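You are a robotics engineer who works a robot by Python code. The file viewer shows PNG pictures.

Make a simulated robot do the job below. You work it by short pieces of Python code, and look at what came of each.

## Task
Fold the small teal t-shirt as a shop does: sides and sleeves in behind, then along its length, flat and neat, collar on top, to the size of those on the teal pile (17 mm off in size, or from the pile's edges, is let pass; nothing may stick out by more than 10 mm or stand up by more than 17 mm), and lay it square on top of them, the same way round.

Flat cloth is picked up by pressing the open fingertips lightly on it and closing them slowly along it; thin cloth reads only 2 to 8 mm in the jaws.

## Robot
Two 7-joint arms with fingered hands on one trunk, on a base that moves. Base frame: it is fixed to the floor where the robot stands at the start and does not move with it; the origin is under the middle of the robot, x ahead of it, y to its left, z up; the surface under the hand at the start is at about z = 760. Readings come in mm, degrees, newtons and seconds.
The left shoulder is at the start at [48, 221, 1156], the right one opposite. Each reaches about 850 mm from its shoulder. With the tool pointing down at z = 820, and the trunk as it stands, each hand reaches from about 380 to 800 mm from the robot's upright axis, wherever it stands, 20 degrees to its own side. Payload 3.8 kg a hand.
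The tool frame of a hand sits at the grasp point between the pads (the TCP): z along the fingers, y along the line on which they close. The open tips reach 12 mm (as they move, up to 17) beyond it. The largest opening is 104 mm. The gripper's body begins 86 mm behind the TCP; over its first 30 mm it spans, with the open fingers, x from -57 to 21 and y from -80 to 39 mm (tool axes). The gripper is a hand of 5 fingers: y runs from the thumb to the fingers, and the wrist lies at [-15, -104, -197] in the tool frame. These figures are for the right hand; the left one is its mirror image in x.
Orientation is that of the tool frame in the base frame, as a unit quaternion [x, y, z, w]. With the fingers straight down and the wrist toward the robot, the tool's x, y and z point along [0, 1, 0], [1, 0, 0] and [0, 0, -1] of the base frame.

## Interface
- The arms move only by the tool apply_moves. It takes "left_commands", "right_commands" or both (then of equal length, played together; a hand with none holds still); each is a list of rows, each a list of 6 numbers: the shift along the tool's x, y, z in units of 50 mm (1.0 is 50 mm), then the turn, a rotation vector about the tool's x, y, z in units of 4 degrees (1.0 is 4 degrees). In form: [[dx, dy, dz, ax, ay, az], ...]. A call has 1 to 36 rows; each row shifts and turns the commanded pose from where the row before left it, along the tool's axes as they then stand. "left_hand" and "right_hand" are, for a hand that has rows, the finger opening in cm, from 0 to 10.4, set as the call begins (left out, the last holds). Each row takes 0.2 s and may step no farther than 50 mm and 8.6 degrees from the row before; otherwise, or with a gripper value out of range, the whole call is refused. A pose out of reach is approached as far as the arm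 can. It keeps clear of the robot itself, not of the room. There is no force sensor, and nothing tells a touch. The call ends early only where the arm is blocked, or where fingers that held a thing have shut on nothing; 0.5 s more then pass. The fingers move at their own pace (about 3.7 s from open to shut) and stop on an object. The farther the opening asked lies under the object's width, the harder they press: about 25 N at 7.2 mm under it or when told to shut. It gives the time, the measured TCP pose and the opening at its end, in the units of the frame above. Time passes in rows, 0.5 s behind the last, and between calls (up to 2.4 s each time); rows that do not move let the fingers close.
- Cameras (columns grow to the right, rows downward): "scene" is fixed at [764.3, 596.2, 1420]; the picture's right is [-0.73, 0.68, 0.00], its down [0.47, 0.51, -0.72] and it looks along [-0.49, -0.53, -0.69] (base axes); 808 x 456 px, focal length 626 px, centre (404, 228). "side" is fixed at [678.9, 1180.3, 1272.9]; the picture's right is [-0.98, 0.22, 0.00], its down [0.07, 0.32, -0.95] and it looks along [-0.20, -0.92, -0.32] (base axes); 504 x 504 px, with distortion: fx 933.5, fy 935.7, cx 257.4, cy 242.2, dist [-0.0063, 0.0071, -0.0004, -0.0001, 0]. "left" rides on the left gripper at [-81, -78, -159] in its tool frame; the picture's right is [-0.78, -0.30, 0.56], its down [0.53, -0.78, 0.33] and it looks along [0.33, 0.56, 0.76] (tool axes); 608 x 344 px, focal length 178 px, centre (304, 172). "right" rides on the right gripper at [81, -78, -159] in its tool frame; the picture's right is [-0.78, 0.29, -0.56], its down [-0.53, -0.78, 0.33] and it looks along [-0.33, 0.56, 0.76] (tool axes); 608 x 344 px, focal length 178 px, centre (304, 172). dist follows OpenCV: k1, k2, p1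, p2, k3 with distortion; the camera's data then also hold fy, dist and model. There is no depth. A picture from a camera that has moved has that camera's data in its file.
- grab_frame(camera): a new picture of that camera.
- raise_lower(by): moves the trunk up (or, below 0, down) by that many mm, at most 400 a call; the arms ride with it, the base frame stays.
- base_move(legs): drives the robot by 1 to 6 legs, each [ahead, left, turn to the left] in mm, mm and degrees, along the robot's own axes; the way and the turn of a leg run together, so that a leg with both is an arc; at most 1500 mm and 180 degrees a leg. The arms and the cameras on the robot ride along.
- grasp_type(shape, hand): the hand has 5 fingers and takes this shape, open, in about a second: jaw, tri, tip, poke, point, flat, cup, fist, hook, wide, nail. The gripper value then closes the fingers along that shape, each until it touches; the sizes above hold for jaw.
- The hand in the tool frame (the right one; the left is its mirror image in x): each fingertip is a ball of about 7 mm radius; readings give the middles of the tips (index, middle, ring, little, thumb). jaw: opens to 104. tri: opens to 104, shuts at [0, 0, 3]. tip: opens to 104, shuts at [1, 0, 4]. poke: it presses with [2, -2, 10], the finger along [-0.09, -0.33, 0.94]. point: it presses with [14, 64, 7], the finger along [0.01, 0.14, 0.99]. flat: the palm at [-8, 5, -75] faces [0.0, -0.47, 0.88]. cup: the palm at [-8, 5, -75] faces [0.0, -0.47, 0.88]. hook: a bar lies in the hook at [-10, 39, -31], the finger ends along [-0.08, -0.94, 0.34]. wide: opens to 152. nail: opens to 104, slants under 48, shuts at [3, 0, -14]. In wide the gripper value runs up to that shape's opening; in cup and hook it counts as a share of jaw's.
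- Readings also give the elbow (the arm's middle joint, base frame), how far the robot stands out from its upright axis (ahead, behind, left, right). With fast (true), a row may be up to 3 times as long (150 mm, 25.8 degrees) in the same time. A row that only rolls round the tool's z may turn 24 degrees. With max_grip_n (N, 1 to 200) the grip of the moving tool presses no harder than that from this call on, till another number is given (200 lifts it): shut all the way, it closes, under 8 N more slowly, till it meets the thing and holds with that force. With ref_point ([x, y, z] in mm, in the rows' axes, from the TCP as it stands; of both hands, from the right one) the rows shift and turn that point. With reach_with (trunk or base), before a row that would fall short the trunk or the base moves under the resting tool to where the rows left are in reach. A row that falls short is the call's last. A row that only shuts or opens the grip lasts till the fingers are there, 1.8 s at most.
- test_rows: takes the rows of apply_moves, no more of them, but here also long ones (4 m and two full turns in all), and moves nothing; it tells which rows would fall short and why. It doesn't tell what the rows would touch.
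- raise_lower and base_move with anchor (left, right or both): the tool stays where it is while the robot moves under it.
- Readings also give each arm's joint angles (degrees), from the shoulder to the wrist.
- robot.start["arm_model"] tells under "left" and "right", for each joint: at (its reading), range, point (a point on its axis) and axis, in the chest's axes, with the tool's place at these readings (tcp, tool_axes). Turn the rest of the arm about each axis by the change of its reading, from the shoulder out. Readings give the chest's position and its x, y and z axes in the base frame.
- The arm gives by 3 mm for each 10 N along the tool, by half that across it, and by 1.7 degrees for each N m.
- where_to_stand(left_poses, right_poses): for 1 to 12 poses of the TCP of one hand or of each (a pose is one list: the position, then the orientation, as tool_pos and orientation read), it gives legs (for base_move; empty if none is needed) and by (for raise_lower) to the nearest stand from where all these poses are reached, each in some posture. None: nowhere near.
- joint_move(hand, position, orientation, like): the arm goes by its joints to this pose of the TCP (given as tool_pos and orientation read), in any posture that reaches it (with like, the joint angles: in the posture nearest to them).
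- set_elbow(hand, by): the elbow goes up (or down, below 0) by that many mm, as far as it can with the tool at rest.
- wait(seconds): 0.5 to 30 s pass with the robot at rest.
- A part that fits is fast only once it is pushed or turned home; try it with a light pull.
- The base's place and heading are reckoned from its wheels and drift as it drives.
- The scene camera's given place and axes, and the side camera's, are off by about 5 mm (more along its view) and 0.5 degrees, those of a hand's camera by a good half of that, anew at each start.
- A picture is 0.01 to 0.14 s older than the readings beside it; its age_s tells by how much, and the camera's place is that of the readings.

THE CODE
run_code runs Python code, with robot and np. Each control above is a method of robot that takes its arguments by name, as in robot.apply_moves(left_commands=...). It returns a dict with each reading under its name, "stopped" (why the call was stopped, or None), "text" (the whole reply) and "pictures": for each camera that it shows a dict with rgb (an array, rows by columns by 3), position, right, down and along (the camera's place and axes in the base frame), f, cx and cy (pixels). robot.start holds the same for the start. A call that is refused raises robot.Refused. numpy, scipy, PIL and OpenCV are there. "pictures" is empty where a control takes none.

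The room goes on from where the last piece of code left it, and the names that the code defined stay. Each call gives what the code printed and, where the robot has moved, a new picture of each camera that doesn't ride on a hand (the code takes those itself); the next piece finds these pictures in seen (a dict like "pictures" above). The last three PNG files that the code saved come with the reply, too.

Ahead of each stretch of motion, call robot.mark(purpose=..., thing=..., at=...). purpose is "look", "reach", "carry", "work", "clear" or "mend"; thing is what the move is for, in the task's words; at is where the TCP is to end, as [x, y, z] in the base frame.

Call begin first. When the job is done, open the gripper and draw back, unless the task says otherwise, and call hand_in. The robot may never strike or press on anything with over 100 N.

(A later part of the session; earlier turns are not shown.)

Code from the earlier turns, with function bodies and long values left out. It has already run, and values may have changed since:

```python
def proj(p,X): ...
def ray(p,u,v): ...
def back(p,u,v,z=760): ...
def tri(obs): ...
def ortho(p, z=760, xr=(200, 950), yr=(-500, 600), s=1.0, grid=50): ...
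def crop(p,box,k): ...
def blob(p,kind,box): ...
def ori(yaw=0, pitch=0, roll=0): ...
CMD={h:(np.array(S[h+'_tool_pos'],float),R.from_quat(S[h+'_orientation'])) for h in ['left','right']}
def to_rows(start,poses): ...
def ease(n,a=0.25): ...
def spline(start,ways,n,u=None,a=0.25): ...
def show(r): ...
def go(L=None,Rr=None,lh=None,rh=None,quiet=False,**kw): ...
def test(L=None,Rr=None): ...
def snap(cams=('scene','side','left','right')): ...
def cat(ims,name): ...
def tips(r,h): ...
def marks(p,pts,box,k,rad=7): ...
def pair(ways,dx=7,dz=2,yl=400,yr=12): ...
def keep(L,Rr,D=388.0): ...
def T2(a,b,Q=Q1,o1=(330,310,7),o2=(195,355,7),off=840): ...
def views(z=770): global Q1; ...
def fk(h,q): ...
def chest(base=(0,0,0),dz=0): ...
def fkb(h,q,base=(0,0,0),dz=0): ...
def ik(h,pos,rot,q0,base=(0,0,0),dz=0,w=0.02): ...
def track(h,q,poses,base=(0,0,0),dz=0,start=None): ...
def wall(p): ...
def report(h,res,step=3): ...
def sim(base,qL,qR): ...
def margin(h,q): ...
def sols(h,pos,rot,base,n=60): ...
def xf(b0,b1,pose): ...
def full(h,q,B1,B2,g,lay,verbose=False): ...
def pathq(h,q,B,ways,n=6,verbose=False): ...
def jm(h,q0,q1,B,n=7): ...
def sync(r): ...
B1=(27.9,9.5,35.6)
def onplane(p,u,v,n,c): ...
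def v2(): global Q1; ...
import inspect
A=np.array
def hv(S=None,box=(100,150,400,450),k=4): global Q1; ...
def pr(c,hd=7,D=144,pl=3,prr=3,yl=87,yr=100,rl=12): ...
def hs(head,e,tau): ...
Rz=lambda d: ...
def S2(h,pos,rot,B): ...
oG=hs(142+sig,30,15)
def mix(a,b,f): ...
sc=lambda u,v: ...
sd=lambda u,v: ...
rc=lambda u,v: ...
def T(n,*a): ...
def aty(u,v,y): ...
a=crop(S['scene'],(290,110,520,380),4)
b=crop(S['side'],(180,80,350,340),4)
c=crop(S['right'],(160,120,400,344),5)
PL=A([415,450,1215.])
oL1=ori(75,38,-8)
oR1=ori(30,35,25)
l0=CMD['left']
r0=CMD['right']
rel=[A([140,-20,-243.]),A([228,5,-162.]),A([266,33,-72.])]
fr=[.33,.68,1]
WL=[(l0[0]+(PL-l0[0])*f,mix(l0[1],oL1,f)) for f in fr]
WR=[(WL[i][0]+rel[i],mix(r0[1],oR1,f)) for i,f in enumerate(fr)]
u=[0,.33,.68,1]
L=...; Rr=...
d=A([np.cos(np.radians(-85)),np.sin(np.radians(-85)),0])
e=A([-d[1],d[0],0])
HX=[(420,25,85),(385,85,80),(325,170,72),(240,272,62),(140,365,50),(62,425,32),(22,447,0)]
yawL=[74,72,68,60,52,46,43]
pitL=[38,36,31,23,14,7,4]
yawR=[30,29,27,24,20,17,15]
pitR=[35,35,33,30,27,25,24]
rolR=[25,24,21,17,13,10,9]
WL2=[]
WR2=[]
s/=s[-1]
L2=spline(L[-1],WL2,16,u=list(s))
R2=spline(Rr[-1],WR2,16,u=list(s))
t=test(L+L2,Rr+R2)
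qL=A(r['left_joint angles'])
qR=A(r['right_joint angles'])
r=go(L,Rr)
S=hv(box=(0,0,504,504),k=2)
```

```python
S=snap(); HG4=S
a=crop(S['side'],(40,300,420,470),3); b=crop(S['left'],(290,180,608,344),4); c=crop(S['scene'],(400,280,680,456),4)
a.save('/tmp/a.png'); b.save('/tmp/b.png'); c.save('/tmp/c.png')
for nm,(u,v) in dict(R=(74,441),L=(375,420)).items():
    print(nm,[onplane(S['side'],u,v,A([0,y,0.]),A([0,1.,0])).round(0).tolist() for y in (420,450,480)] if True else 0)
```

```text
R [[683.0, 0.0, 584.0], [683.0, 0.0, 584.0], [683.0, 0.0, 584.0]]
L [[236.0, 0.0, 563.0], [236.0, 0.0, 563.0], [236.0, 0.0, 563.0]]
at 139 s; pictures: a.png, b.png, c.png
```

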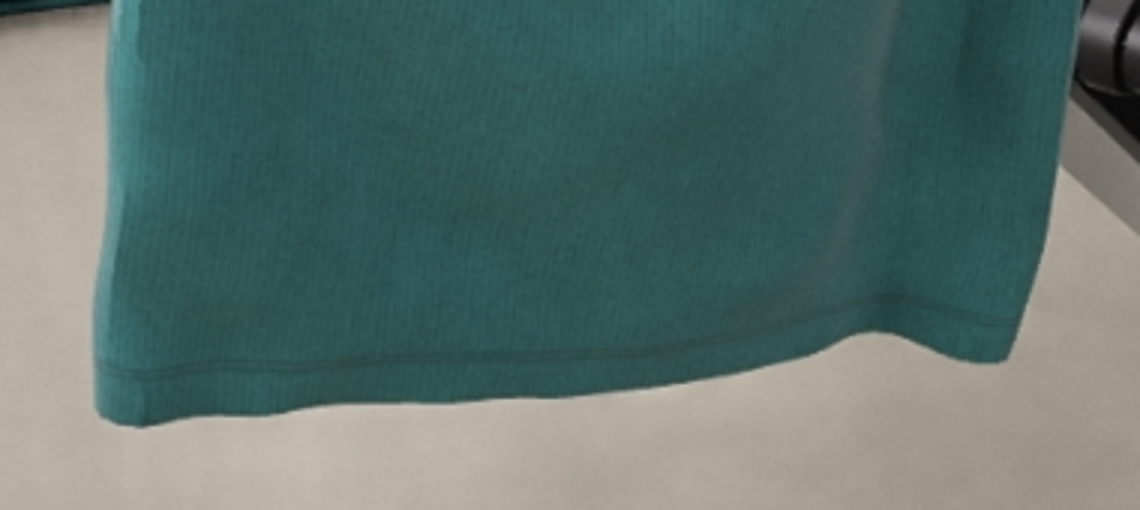

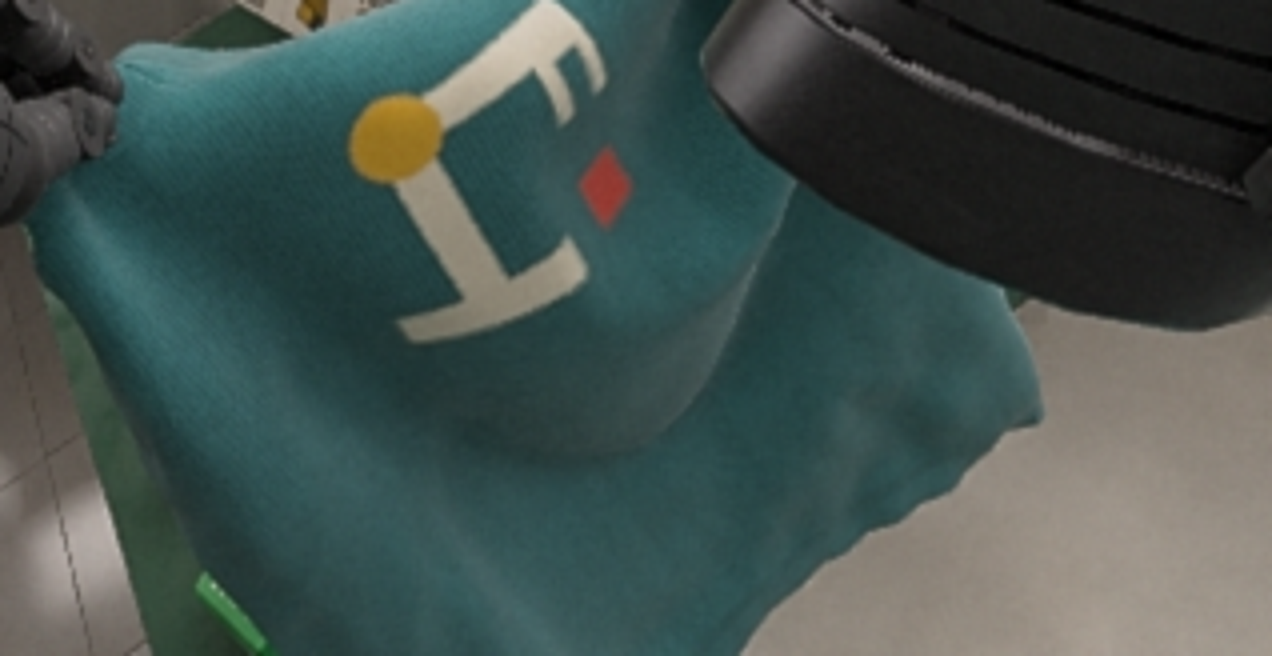

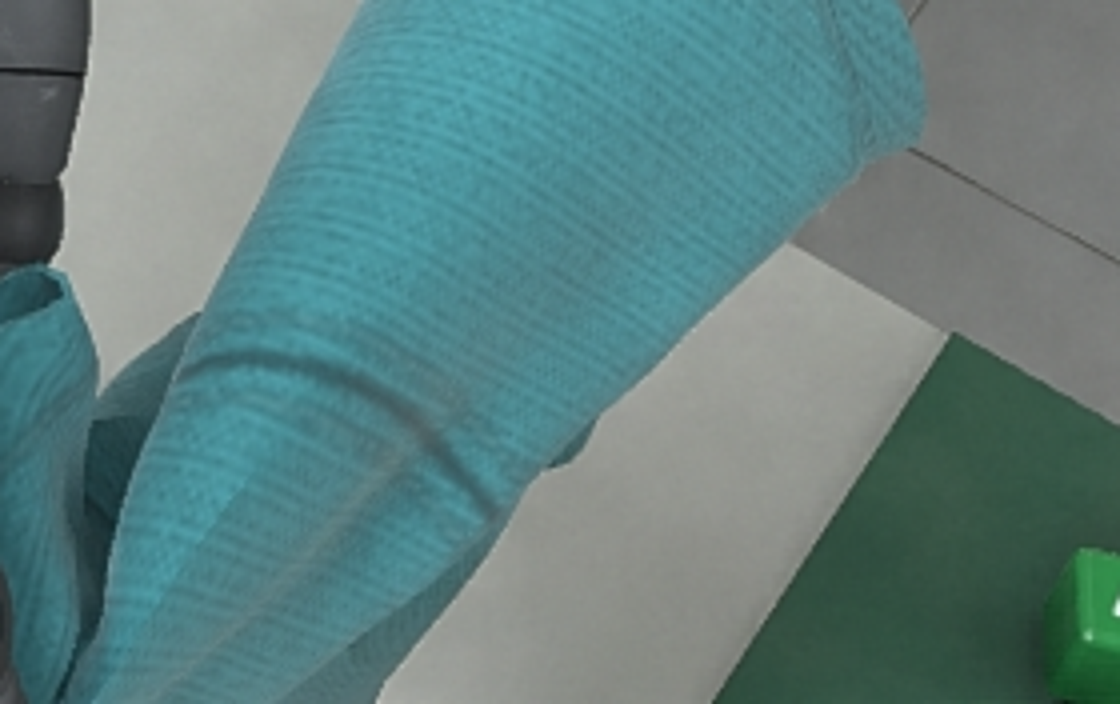

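```python
T('R hem',(S['side'],40+100/3,300+415/3),(S['left'],290+1040/4,180+420/4))
T('L hem',(S['side'],40+1005/3,300+360/3),(S['scene'],400+562/4,280+465/4))
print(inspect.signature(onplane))
```

```text
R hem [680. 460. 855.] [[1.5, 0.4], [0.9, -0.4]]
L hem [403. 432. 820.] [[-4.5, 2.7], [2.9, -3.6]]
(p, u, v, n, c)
at 139 s; pictures: none, as the robot has not moved
```

```python
d=A([np.cos(np.radians(-86)),np.sin(np.radians(-86)),0]); e=A([-d[1],d[0],0])
P00=A([348,448,0.])
HX=[(408,2,0,305),(365,65,50,265),(305,152,124,208),(222,248,203,135),(135,330,262,82),(62,385,280,62),(22,402,284,60)]
yawL=[74,72,68,62,56,52,50]; pitL=[36,34,29,21,12,6,3]; yawR=[29,27,24,20,16,13,12]; pitR=[33,32,30,27,24,23,22]; rolR=[23,21,17,13,10,8,8]
lat=[265,264,263,262,260,258,256]
WL2=[];WR2=[]
for i,(H,X,XR,HR) in enumerate(HX):
    p=P00+d*X; p[2]=759+H
    q=P00+d*XR+e*lat[i]+A([0,10,0]); q[2]=759+HR
    WL2.append((p,ori(yawL[i],pitL[i],-8))); WR2.append((q,ori(yawR[i],pitR[i],rolR[i])))
    print(p.round(),q.round(),round(np.linalg.norm(p-q)))
s=np.r_[0,np.cumsum([np.linalg.norm(b[0]-a[0]) for a,b in zip([CMD['left']]+WL2,WL2)])]; s/=s[-1]
L=spline(CMD['left'],WL2,26,u=list(s)); Rr=spline(CMD['right'],WR2,26,u=list(s))
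t=test(L,Rr); print(t['text'][:300])
if 'every row is in reach' in t['text']:
    robot.mark(purpose='mend',thing='small teal t-shirt: lay it face down',at=list(Rr[-1][0].round()))
    r=go(L,Rr)
    S=hv(box=(0,150,504,504),k=3)
```

```text
[ 348.  446. 1167.] [ 612.  476. 1064.] 285
[ 353.  383. 1124.] [ 615.  427. 1024.] 284
[ 359.  296. 1064.] [619. 353. 967.] 284
[365. 201. 981.] [624. 274. 894.] 282
[371. 119. 894.] [626. 215. 841.] 277
[375.  64. 821.] [625. 197. 821.] 283
[376.  47. 781.] [623. 193. 819.] 289
every row is in reach
left fingertips at the last pose, as now bent (base frame): [[383.0, 43.0, 779.0], [372.0, 57.0, 776.0], [356.0, 64.0, 777.0], [342.0, 75.0, 788.0], [375.0, 43.0, 779.0]]
right fingertips at the last pose, as now bent (base frame): [[627.0, 201.0, 818.0], [630.0, 183.0, 816.0], [627.0, 166.0, 815.0], [629.0, 150.0, 826.0], [620.0, 192.0, 815.0]]
every row is in reach
left fingertips at the last pose, as now bent (base frame): [[383.0, 43.0, 779.0], [372.0, 57.0, 776.0], [356.0, 64.0, 777.0], [342.0, 75.0, 788.0], [375.0, 43.0, 779.0]]
right fingertips at the last pose, as now bent (base frame): [[627.0, 201.0, 818.0], [630.0, 183.0, 816.0],
left [375.6  46.7 783.1] err [-0.4 -0.3  2.1] rot [0.1 0.3 0.1] w 0.0 j [66.2, -8.4, -104.1, 99.6, 21.4, -105.8, 125.7] elb [173.8, 298.0, 1001.8]
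right [622.  192.7 820.2] err [-1.2  0.2  1.2] rot [-0.2 -0.3 -0.3] w 0.0 j [76.4, 47.5, -97.9, 104.9, 6.6, -73.2, 110.8] elb [473.9, -185.0, 1074.1]
t 144.4 stopped None chest [34.3, 13.8, 1161.5] base [29.4, 10.7, 35.6]
at 144 s; pictures: scene, side, hands2.png, side2.png
```

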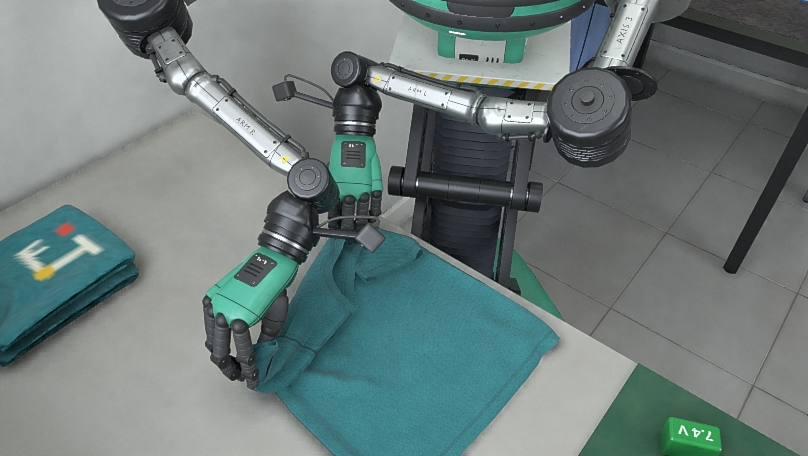

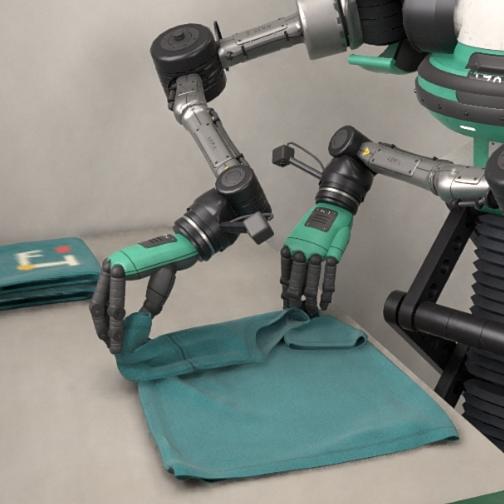

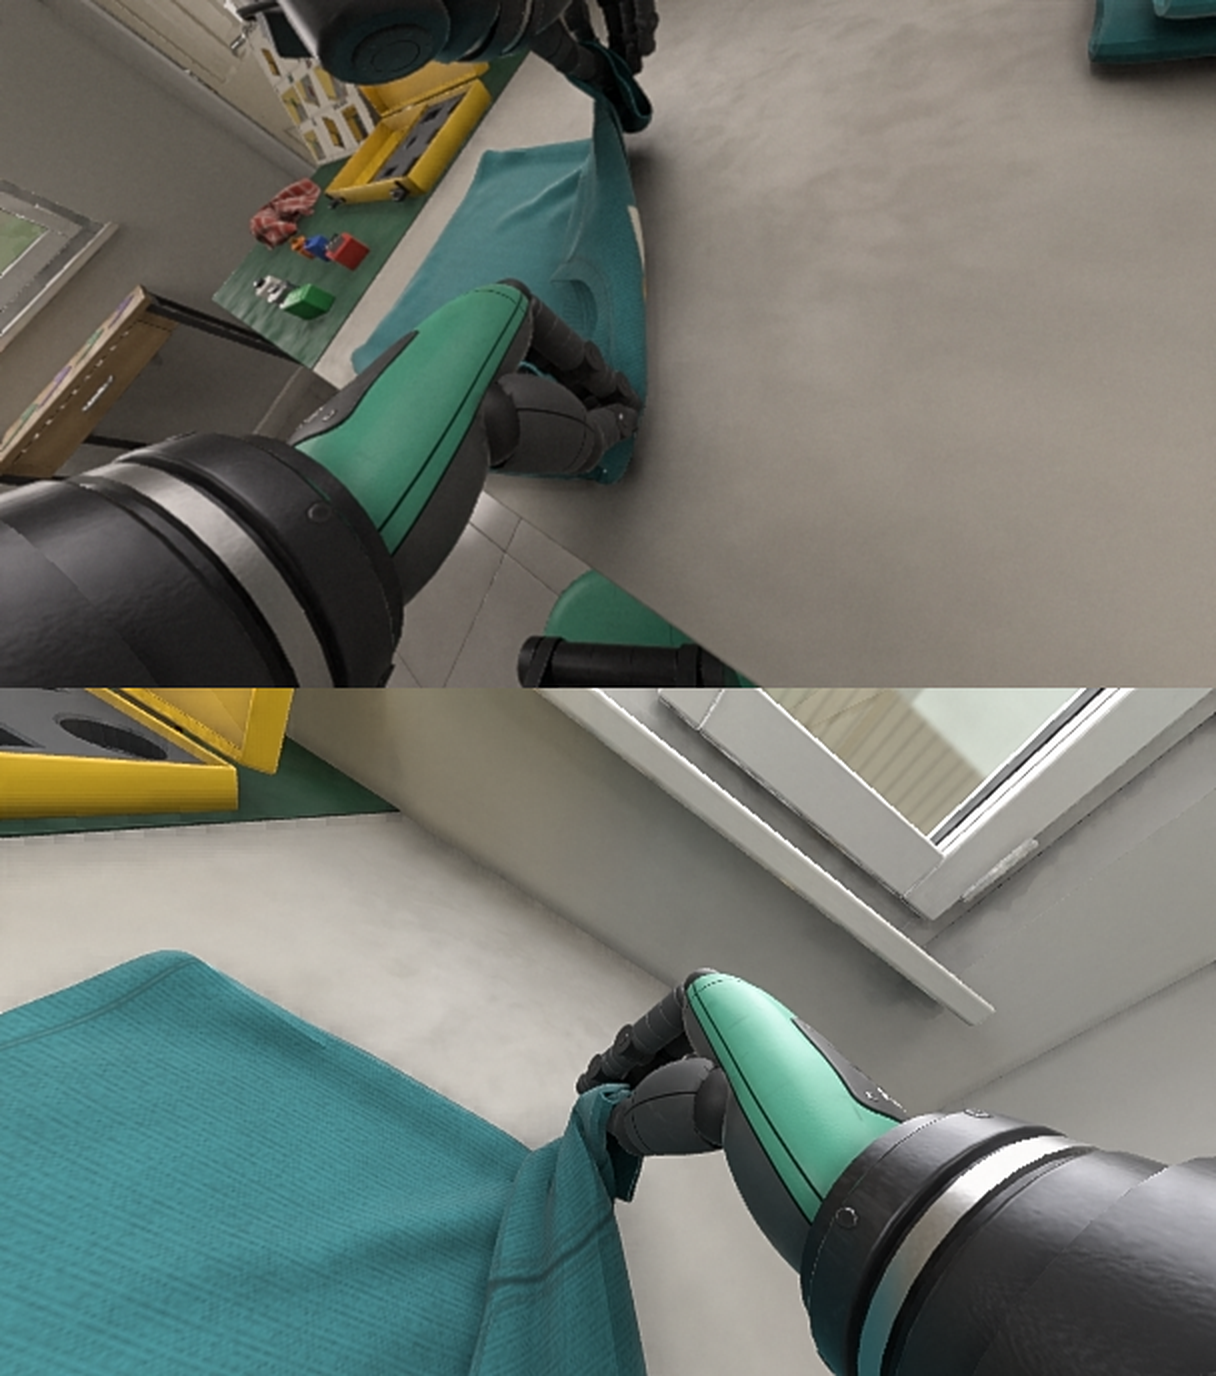

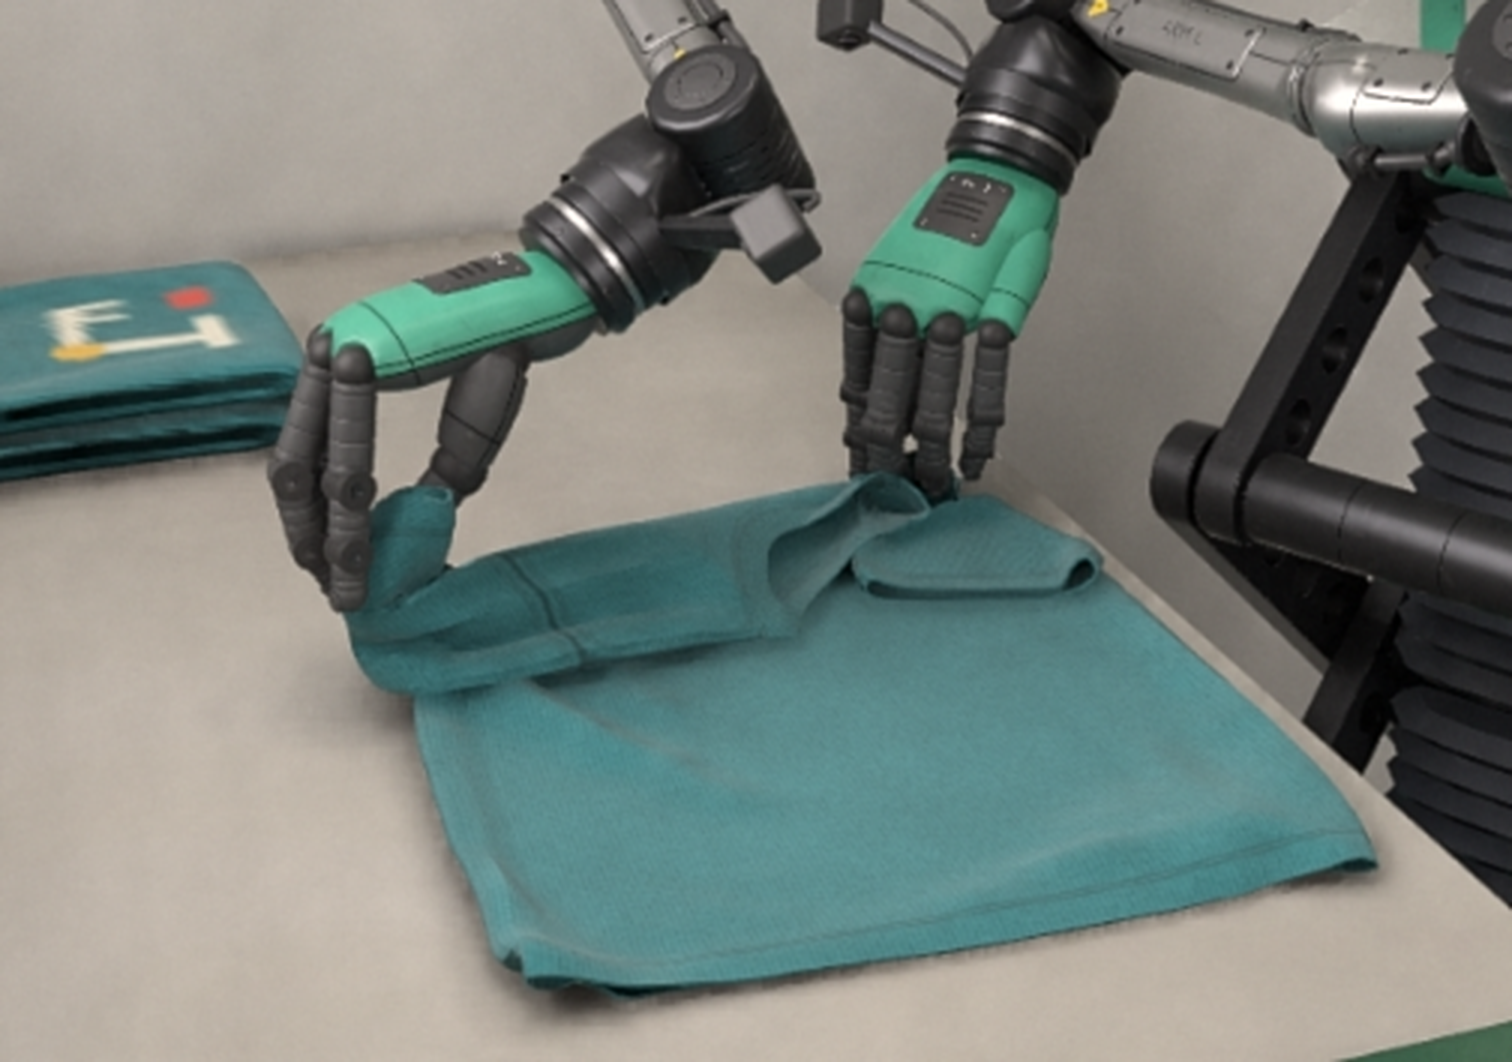

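```python
LAY2=S
ims=[ortho(S[c],z=763,xr=(250,750),yr=(-20,540),s=1.3,grid=50) for c in ('scene','side','right')]
cat(ims[:2],'/tmp/o.png'); 
ims=[ortho(S[c],z=763,xr=(520,700),yr=(340,500),s=3.3,grid=20) for c in ('side','right','left')]
cat(ims,'/tmp/o2.png')
crop(S['side'],(140,430,240,500),10).save('/tmp/c.png')
```

```text
at 144 s; pictures: o.png, o2.png, c.png
```

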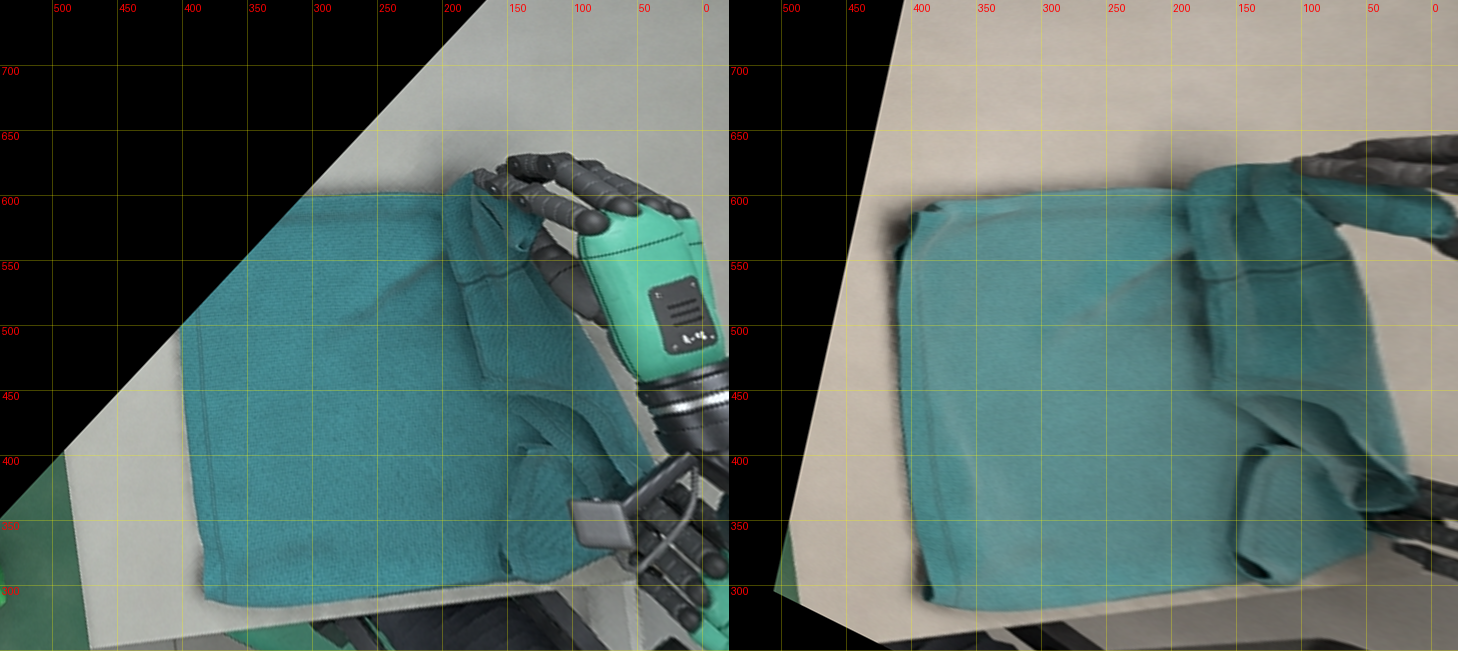

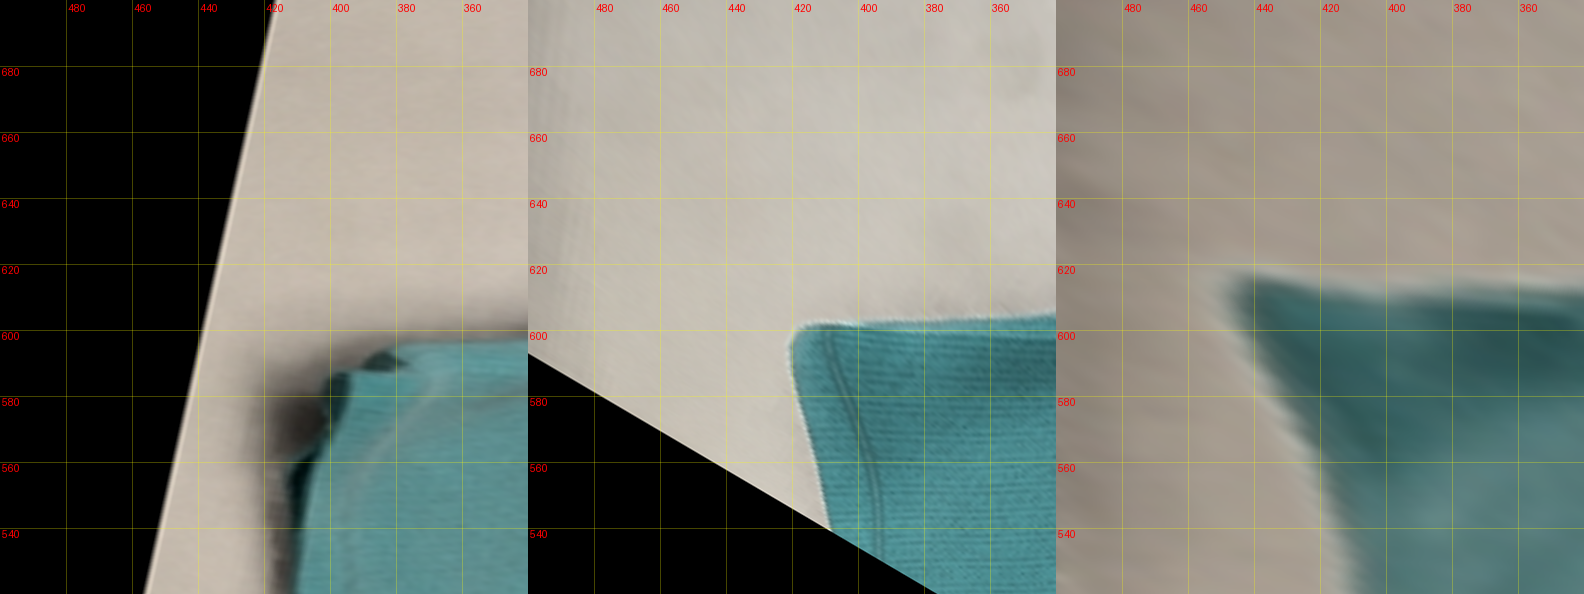

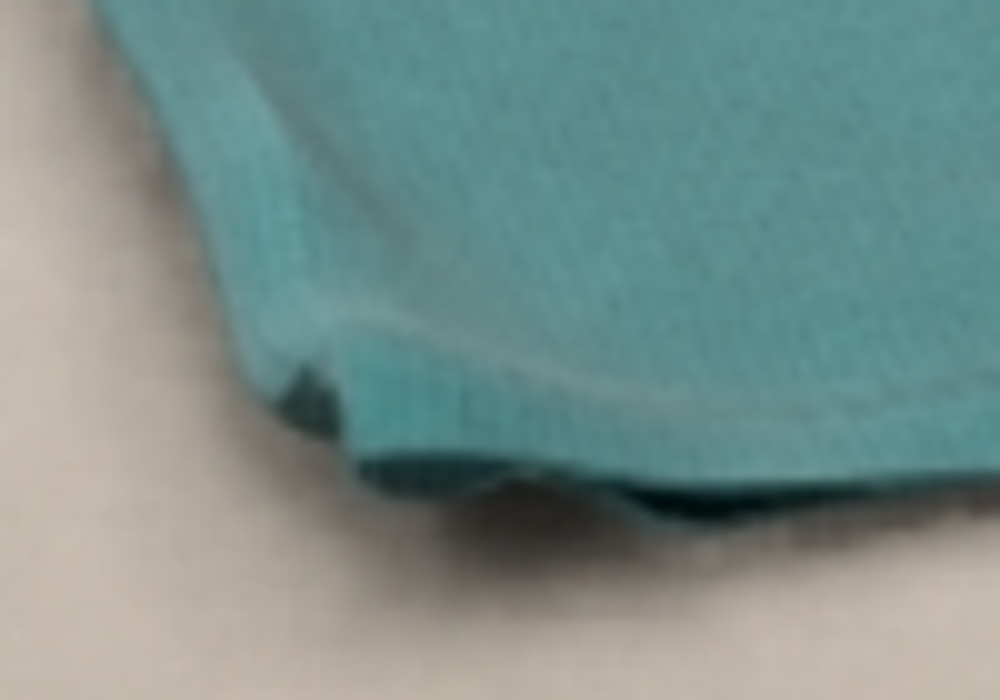

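```python
l0=CMD['left']; r0=CMD['right']
L=[(l0[0]+A([0,-1.5,1.2])*(i+1),l0[1]) for i in range(5)]; Rr=[r0]*5
oLp=ori(4,1,0)
WL=[(A([368,48,865.]),ori(46,3,-7)),(A([352,185,915.]),ori(32,3,-5)),(A([430,340,895.]),ori(15,2,-2)),(A([563,378,825.]),oLp)]
L+=spline(L[-1],WL,22)
Rr+=[r0]*3+spline(r0,[(A([652,122,822.]),ori(12,20,12))],12)
Rr+=[Rr[-1]]*(len(L)-len(Rr))
t=test(L,Rr); print(t['text'][:400])
if 'every row is in reach' in t['text']:
    robot.mark(purpose='mend',thing='small teal t-shirt: change the left hand from the shoulder to the far hem corner',at=[563,378,825])
    r=go(L,Rr,lh=3.4)
    S=hv(box=(0,150,504,504),k=3)
    ims=[ortho(S[c],z=765,xr=(500,660),yr=(320,460),s=3.6,grid=20) for c in ('side','right','left')]
    cat(ims,'/tmp/o2.png'); print(tips(r,'left').round(0))
```

```text
every row is in reach
left fingertips at the last pose, as now bent (base frame): [[566.0, 371.0, 821.0], [567.0, 389.0, 821.0], [561.0, 405.0, 824.0], [560.0, 421.0, 838.0], [559.0, 376.0, 822.0]]
right fingertips at the last pose, as now bent (base frame): [[656.0, 131.0, 821.0], [659.0, 112.0, 818.0], [656.0, 95.0, 817.0], [658.0, 79.0, 826.0], [649.0, 121.0, 818.0]]
every row is in reach
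left fingertips at the last pose, as now bent (base frame): [[566.0, 371.0, 821.0], [567.0, 389.0, 821.0], [561.0, 405.0, 824.0], [560.0, 421.0, 838.0], [559.0, 376.0, 822.0]]
right fingertips at the last pose, as now bent (base frame): [[656.0, 131.0, 821.0], [659.0, 112.0, 818.0], [656.0, 95.0, 817.0], [658.0, 79.0, 826.0], [649.0, 121.0, 818.0]]
left [562.2 377.8 824.7] err [-0.8 -0.2 -0.3] rot [-0.2  0.  -0. ] w 34.2 j [78.4, 16.5, -82.4, 63.3, 60.3, -47.3, 20.6] elb [129.2, 420.0, 1066.1]
right [650.7 122.2 822.9] err [-1.3  0.2  0.9] rot [-0.2 -0.3 -0.3] w 0.0 j [75.6, 62.5, -97.3, 110.5, 6.1, -61.5, 112.0] elb [457.9, -257.2, 1093.0]
t 150.3 stopped None chest [34.5, 13.9, 1161.3] base [29.4, 10.7, 35.6]
[[588. 373. 821.]
 [586. 391. 821.]
 [584. 408. 824.]
 [584. 423. 837.]
 [537. 376. 821.]]
at 150 s; pictures: scene, side, hands2.png, side2.png, o2.png
```

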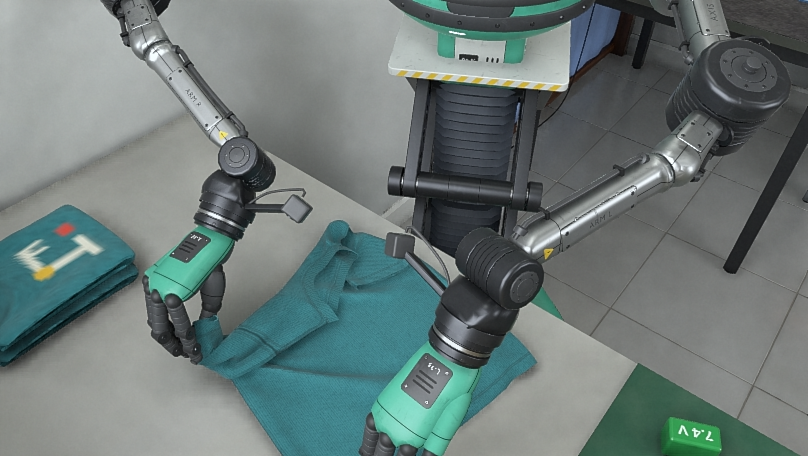

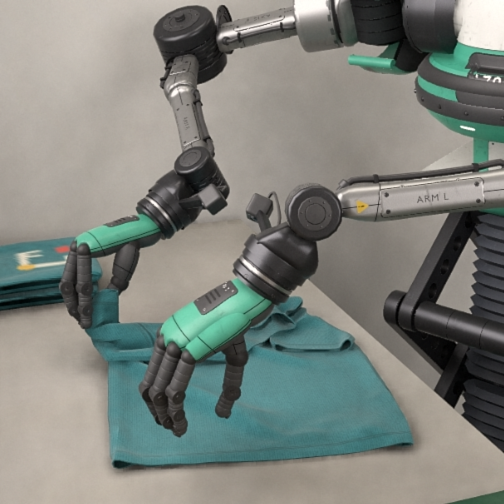

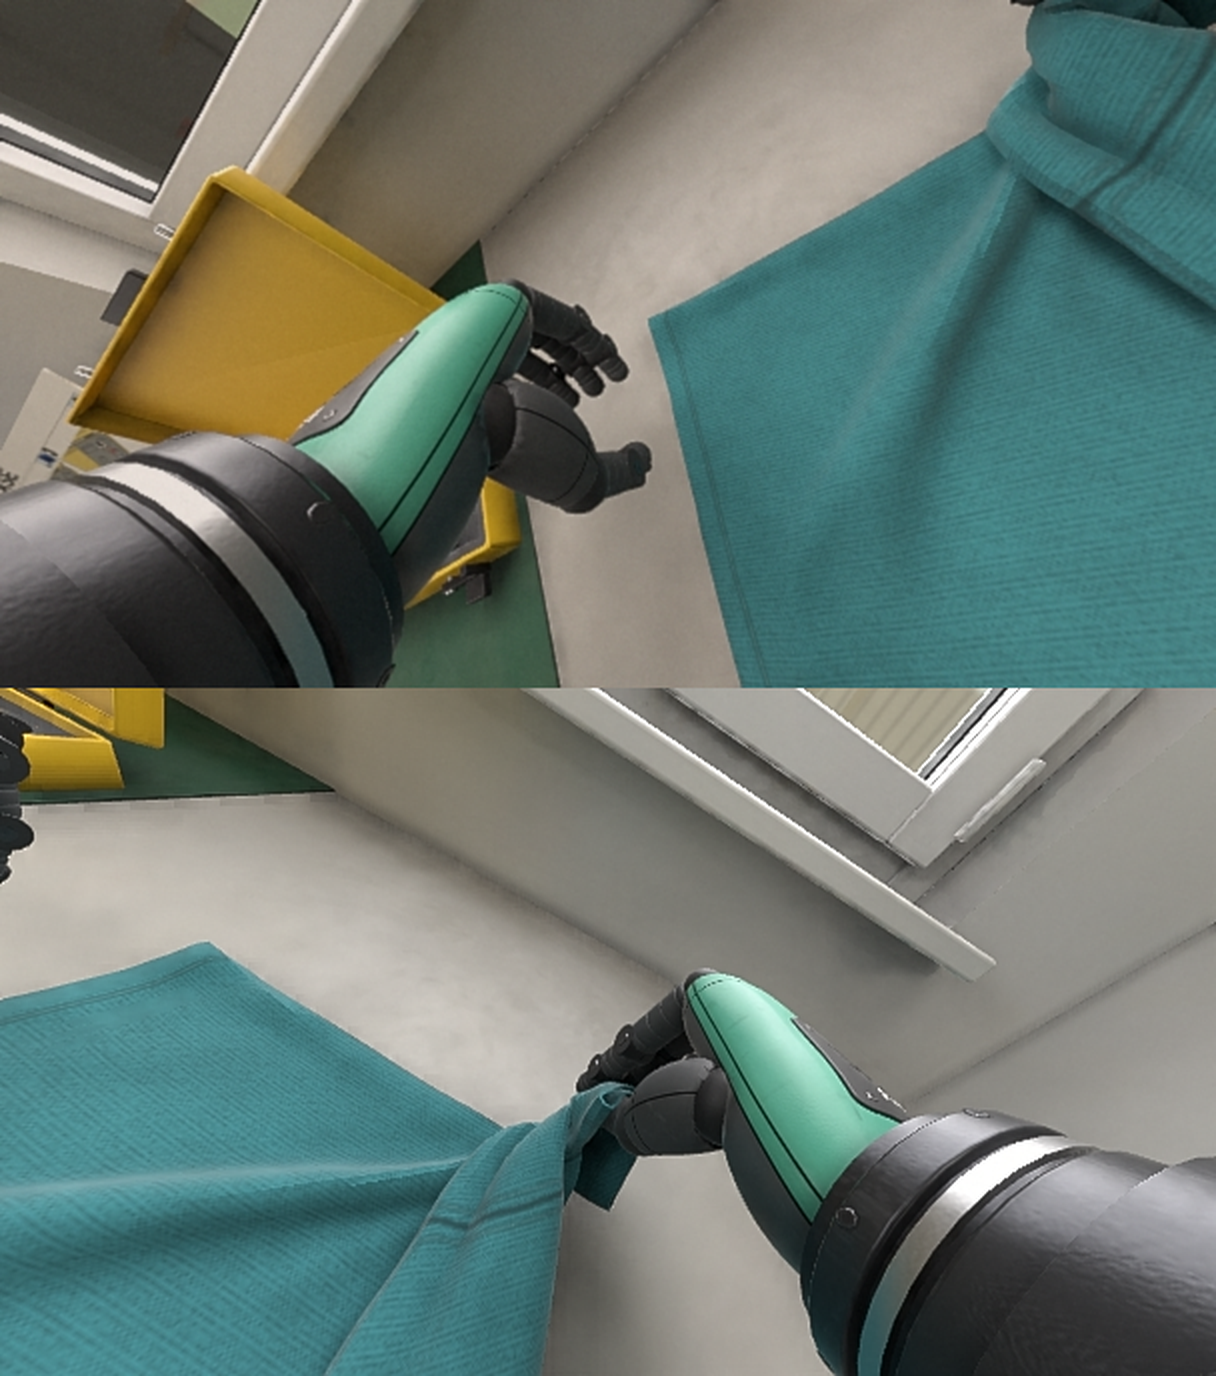

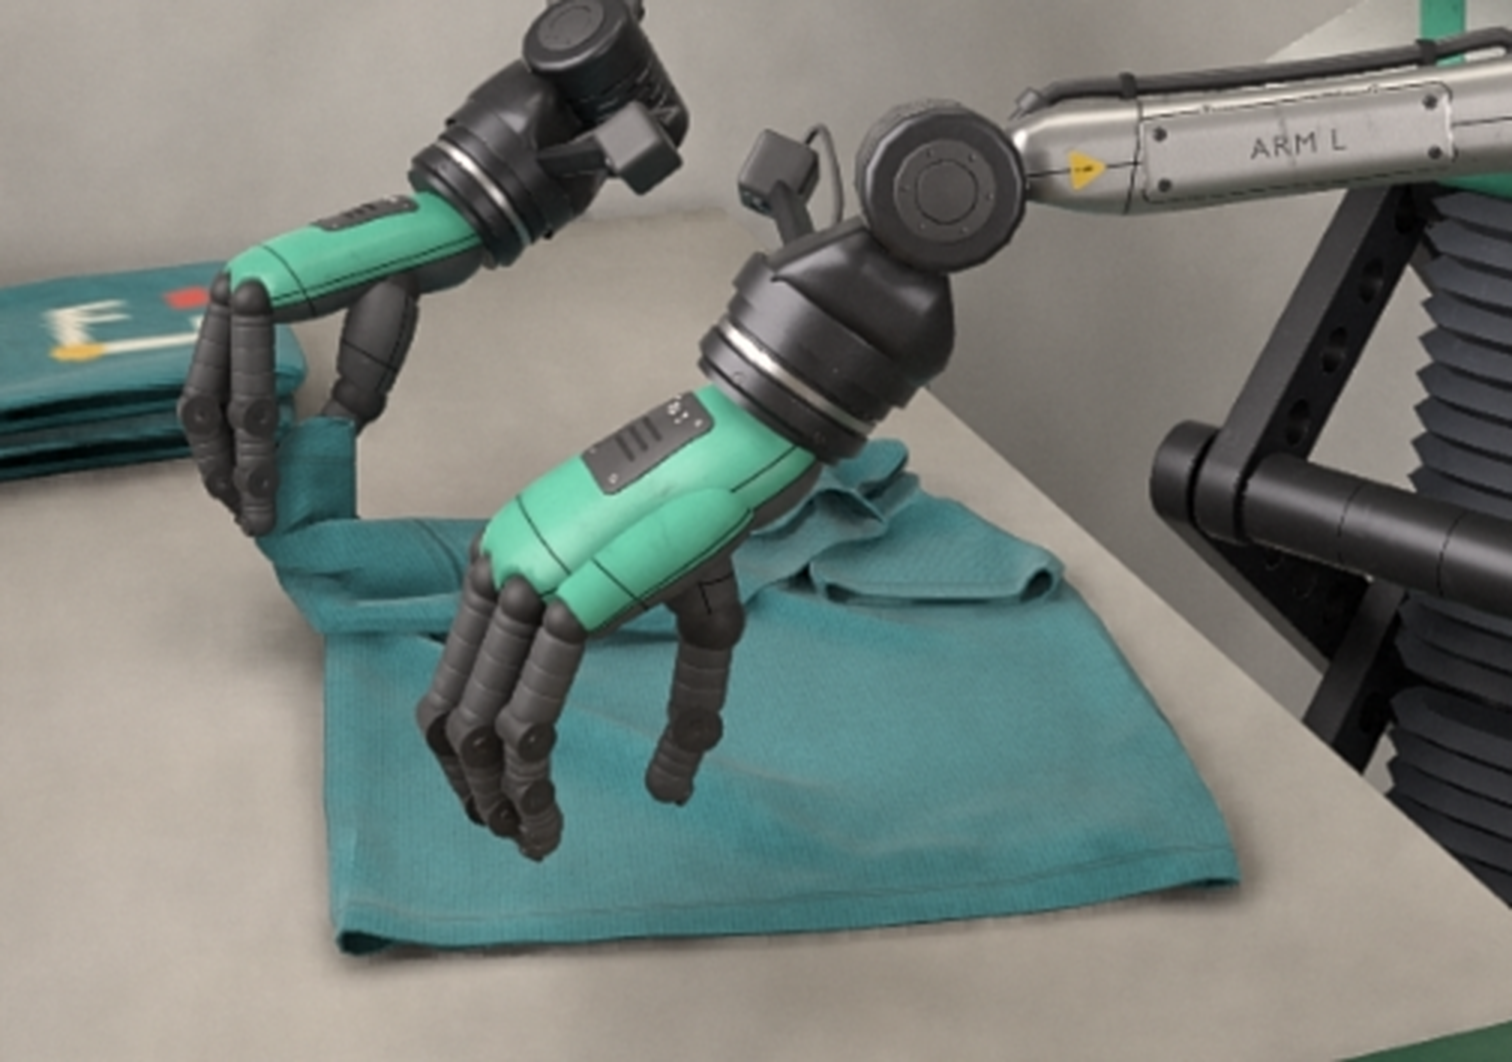

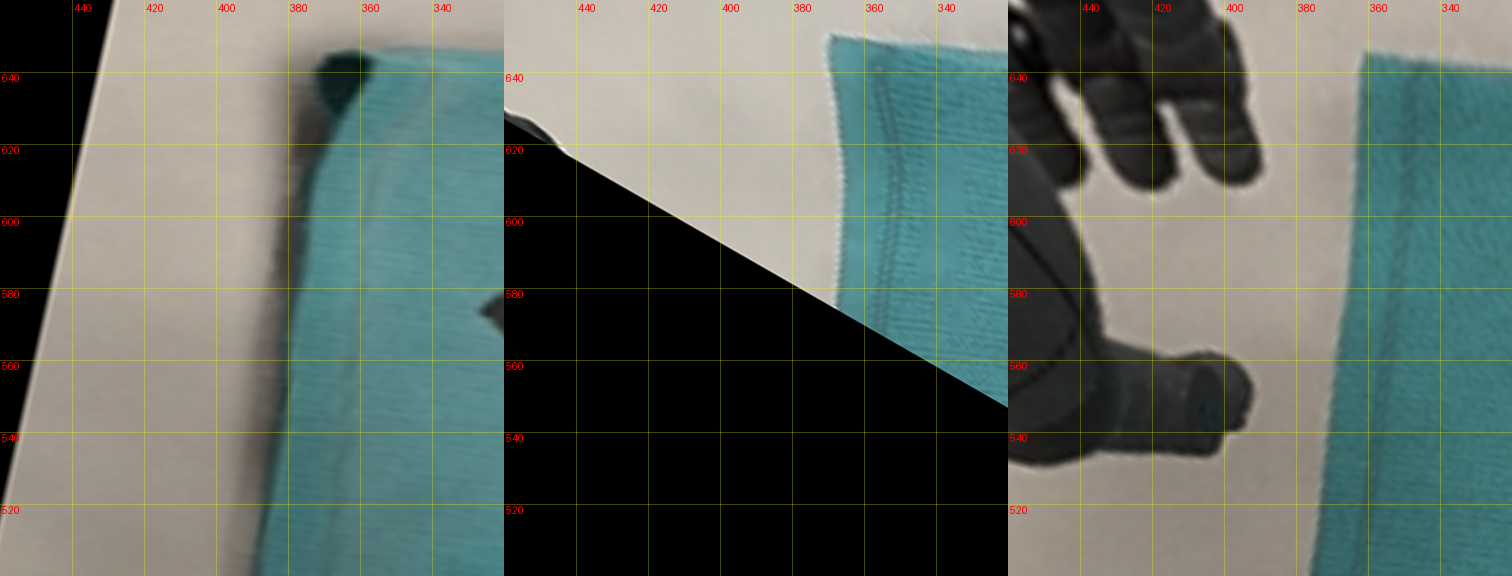

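```python
oLp=ori(-4,0.5,0)
L=spline(CMD['left'],[(A([601,346,797.]),ori(-3,0.5,0)),(A([609,339,769.]),oLp)],8)
t=test(L,None); print(t['text'][:200])
if 'every row is in reach' in t['text']:
    robot.mark(purpose='reach',thing='small teal t-shirt: far hem corner',at=[609,339,769])
    r=go(L,None)
    S=hv(box=(60,300,330,504),k=5); print(r['left_fingertips'])
```

```text
every row is in reach
left fingertips at the last pose, as now bent (base frame): [[633.0, 331.0, 766.0], [634.0, 348.0, 766.0], [635.0, 365.0, 769.0], [638.0, 380.0, 782.0], [584.0, 340.0, 766.0]]
every row is in reach
left fingertips at the last pose, as now bent (base frame): [[633.0, 331.0, 766.0], [634.0, 348.0, 766.0], [635.0, 365.0, 769.0], [638.0, 380.0, 782.0], [584.0, 340.0, 766.0]]
left [608.  338.  772.1] err [-1.  -1.   3.1] rot [-0.2 -0.1  0.2] w 34.2 j [74.8, -3.9, -78.2, 31.4, 70.8, -40.0, -5.9] elb [185.0, 334.0, 1050.0]
right [650.2 121.3 823.4] err [-1.8 -0.7  1.4] rot [-0.2 -0.3 -0.3] w 0.0 j [75.6, 62.5, -97.3, 110.5, 6.1, -61.5, 112.0] elb [457.9, -257.2, 1093.0]
t 152.2 stopped None chest [33.6, 13.3, 1161.4] base [29.4, 10.7, 35.6]
[[-6.4, 24.2, 4.1], [11.3, 24.1, 4.2], [28.5, 23.7, 1.4], [43.6, 25.2, -11.8], [-0.2, -25.6, 2.8]]
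at 152 s; pictures: scene, side, hands2.png, side2.png
```

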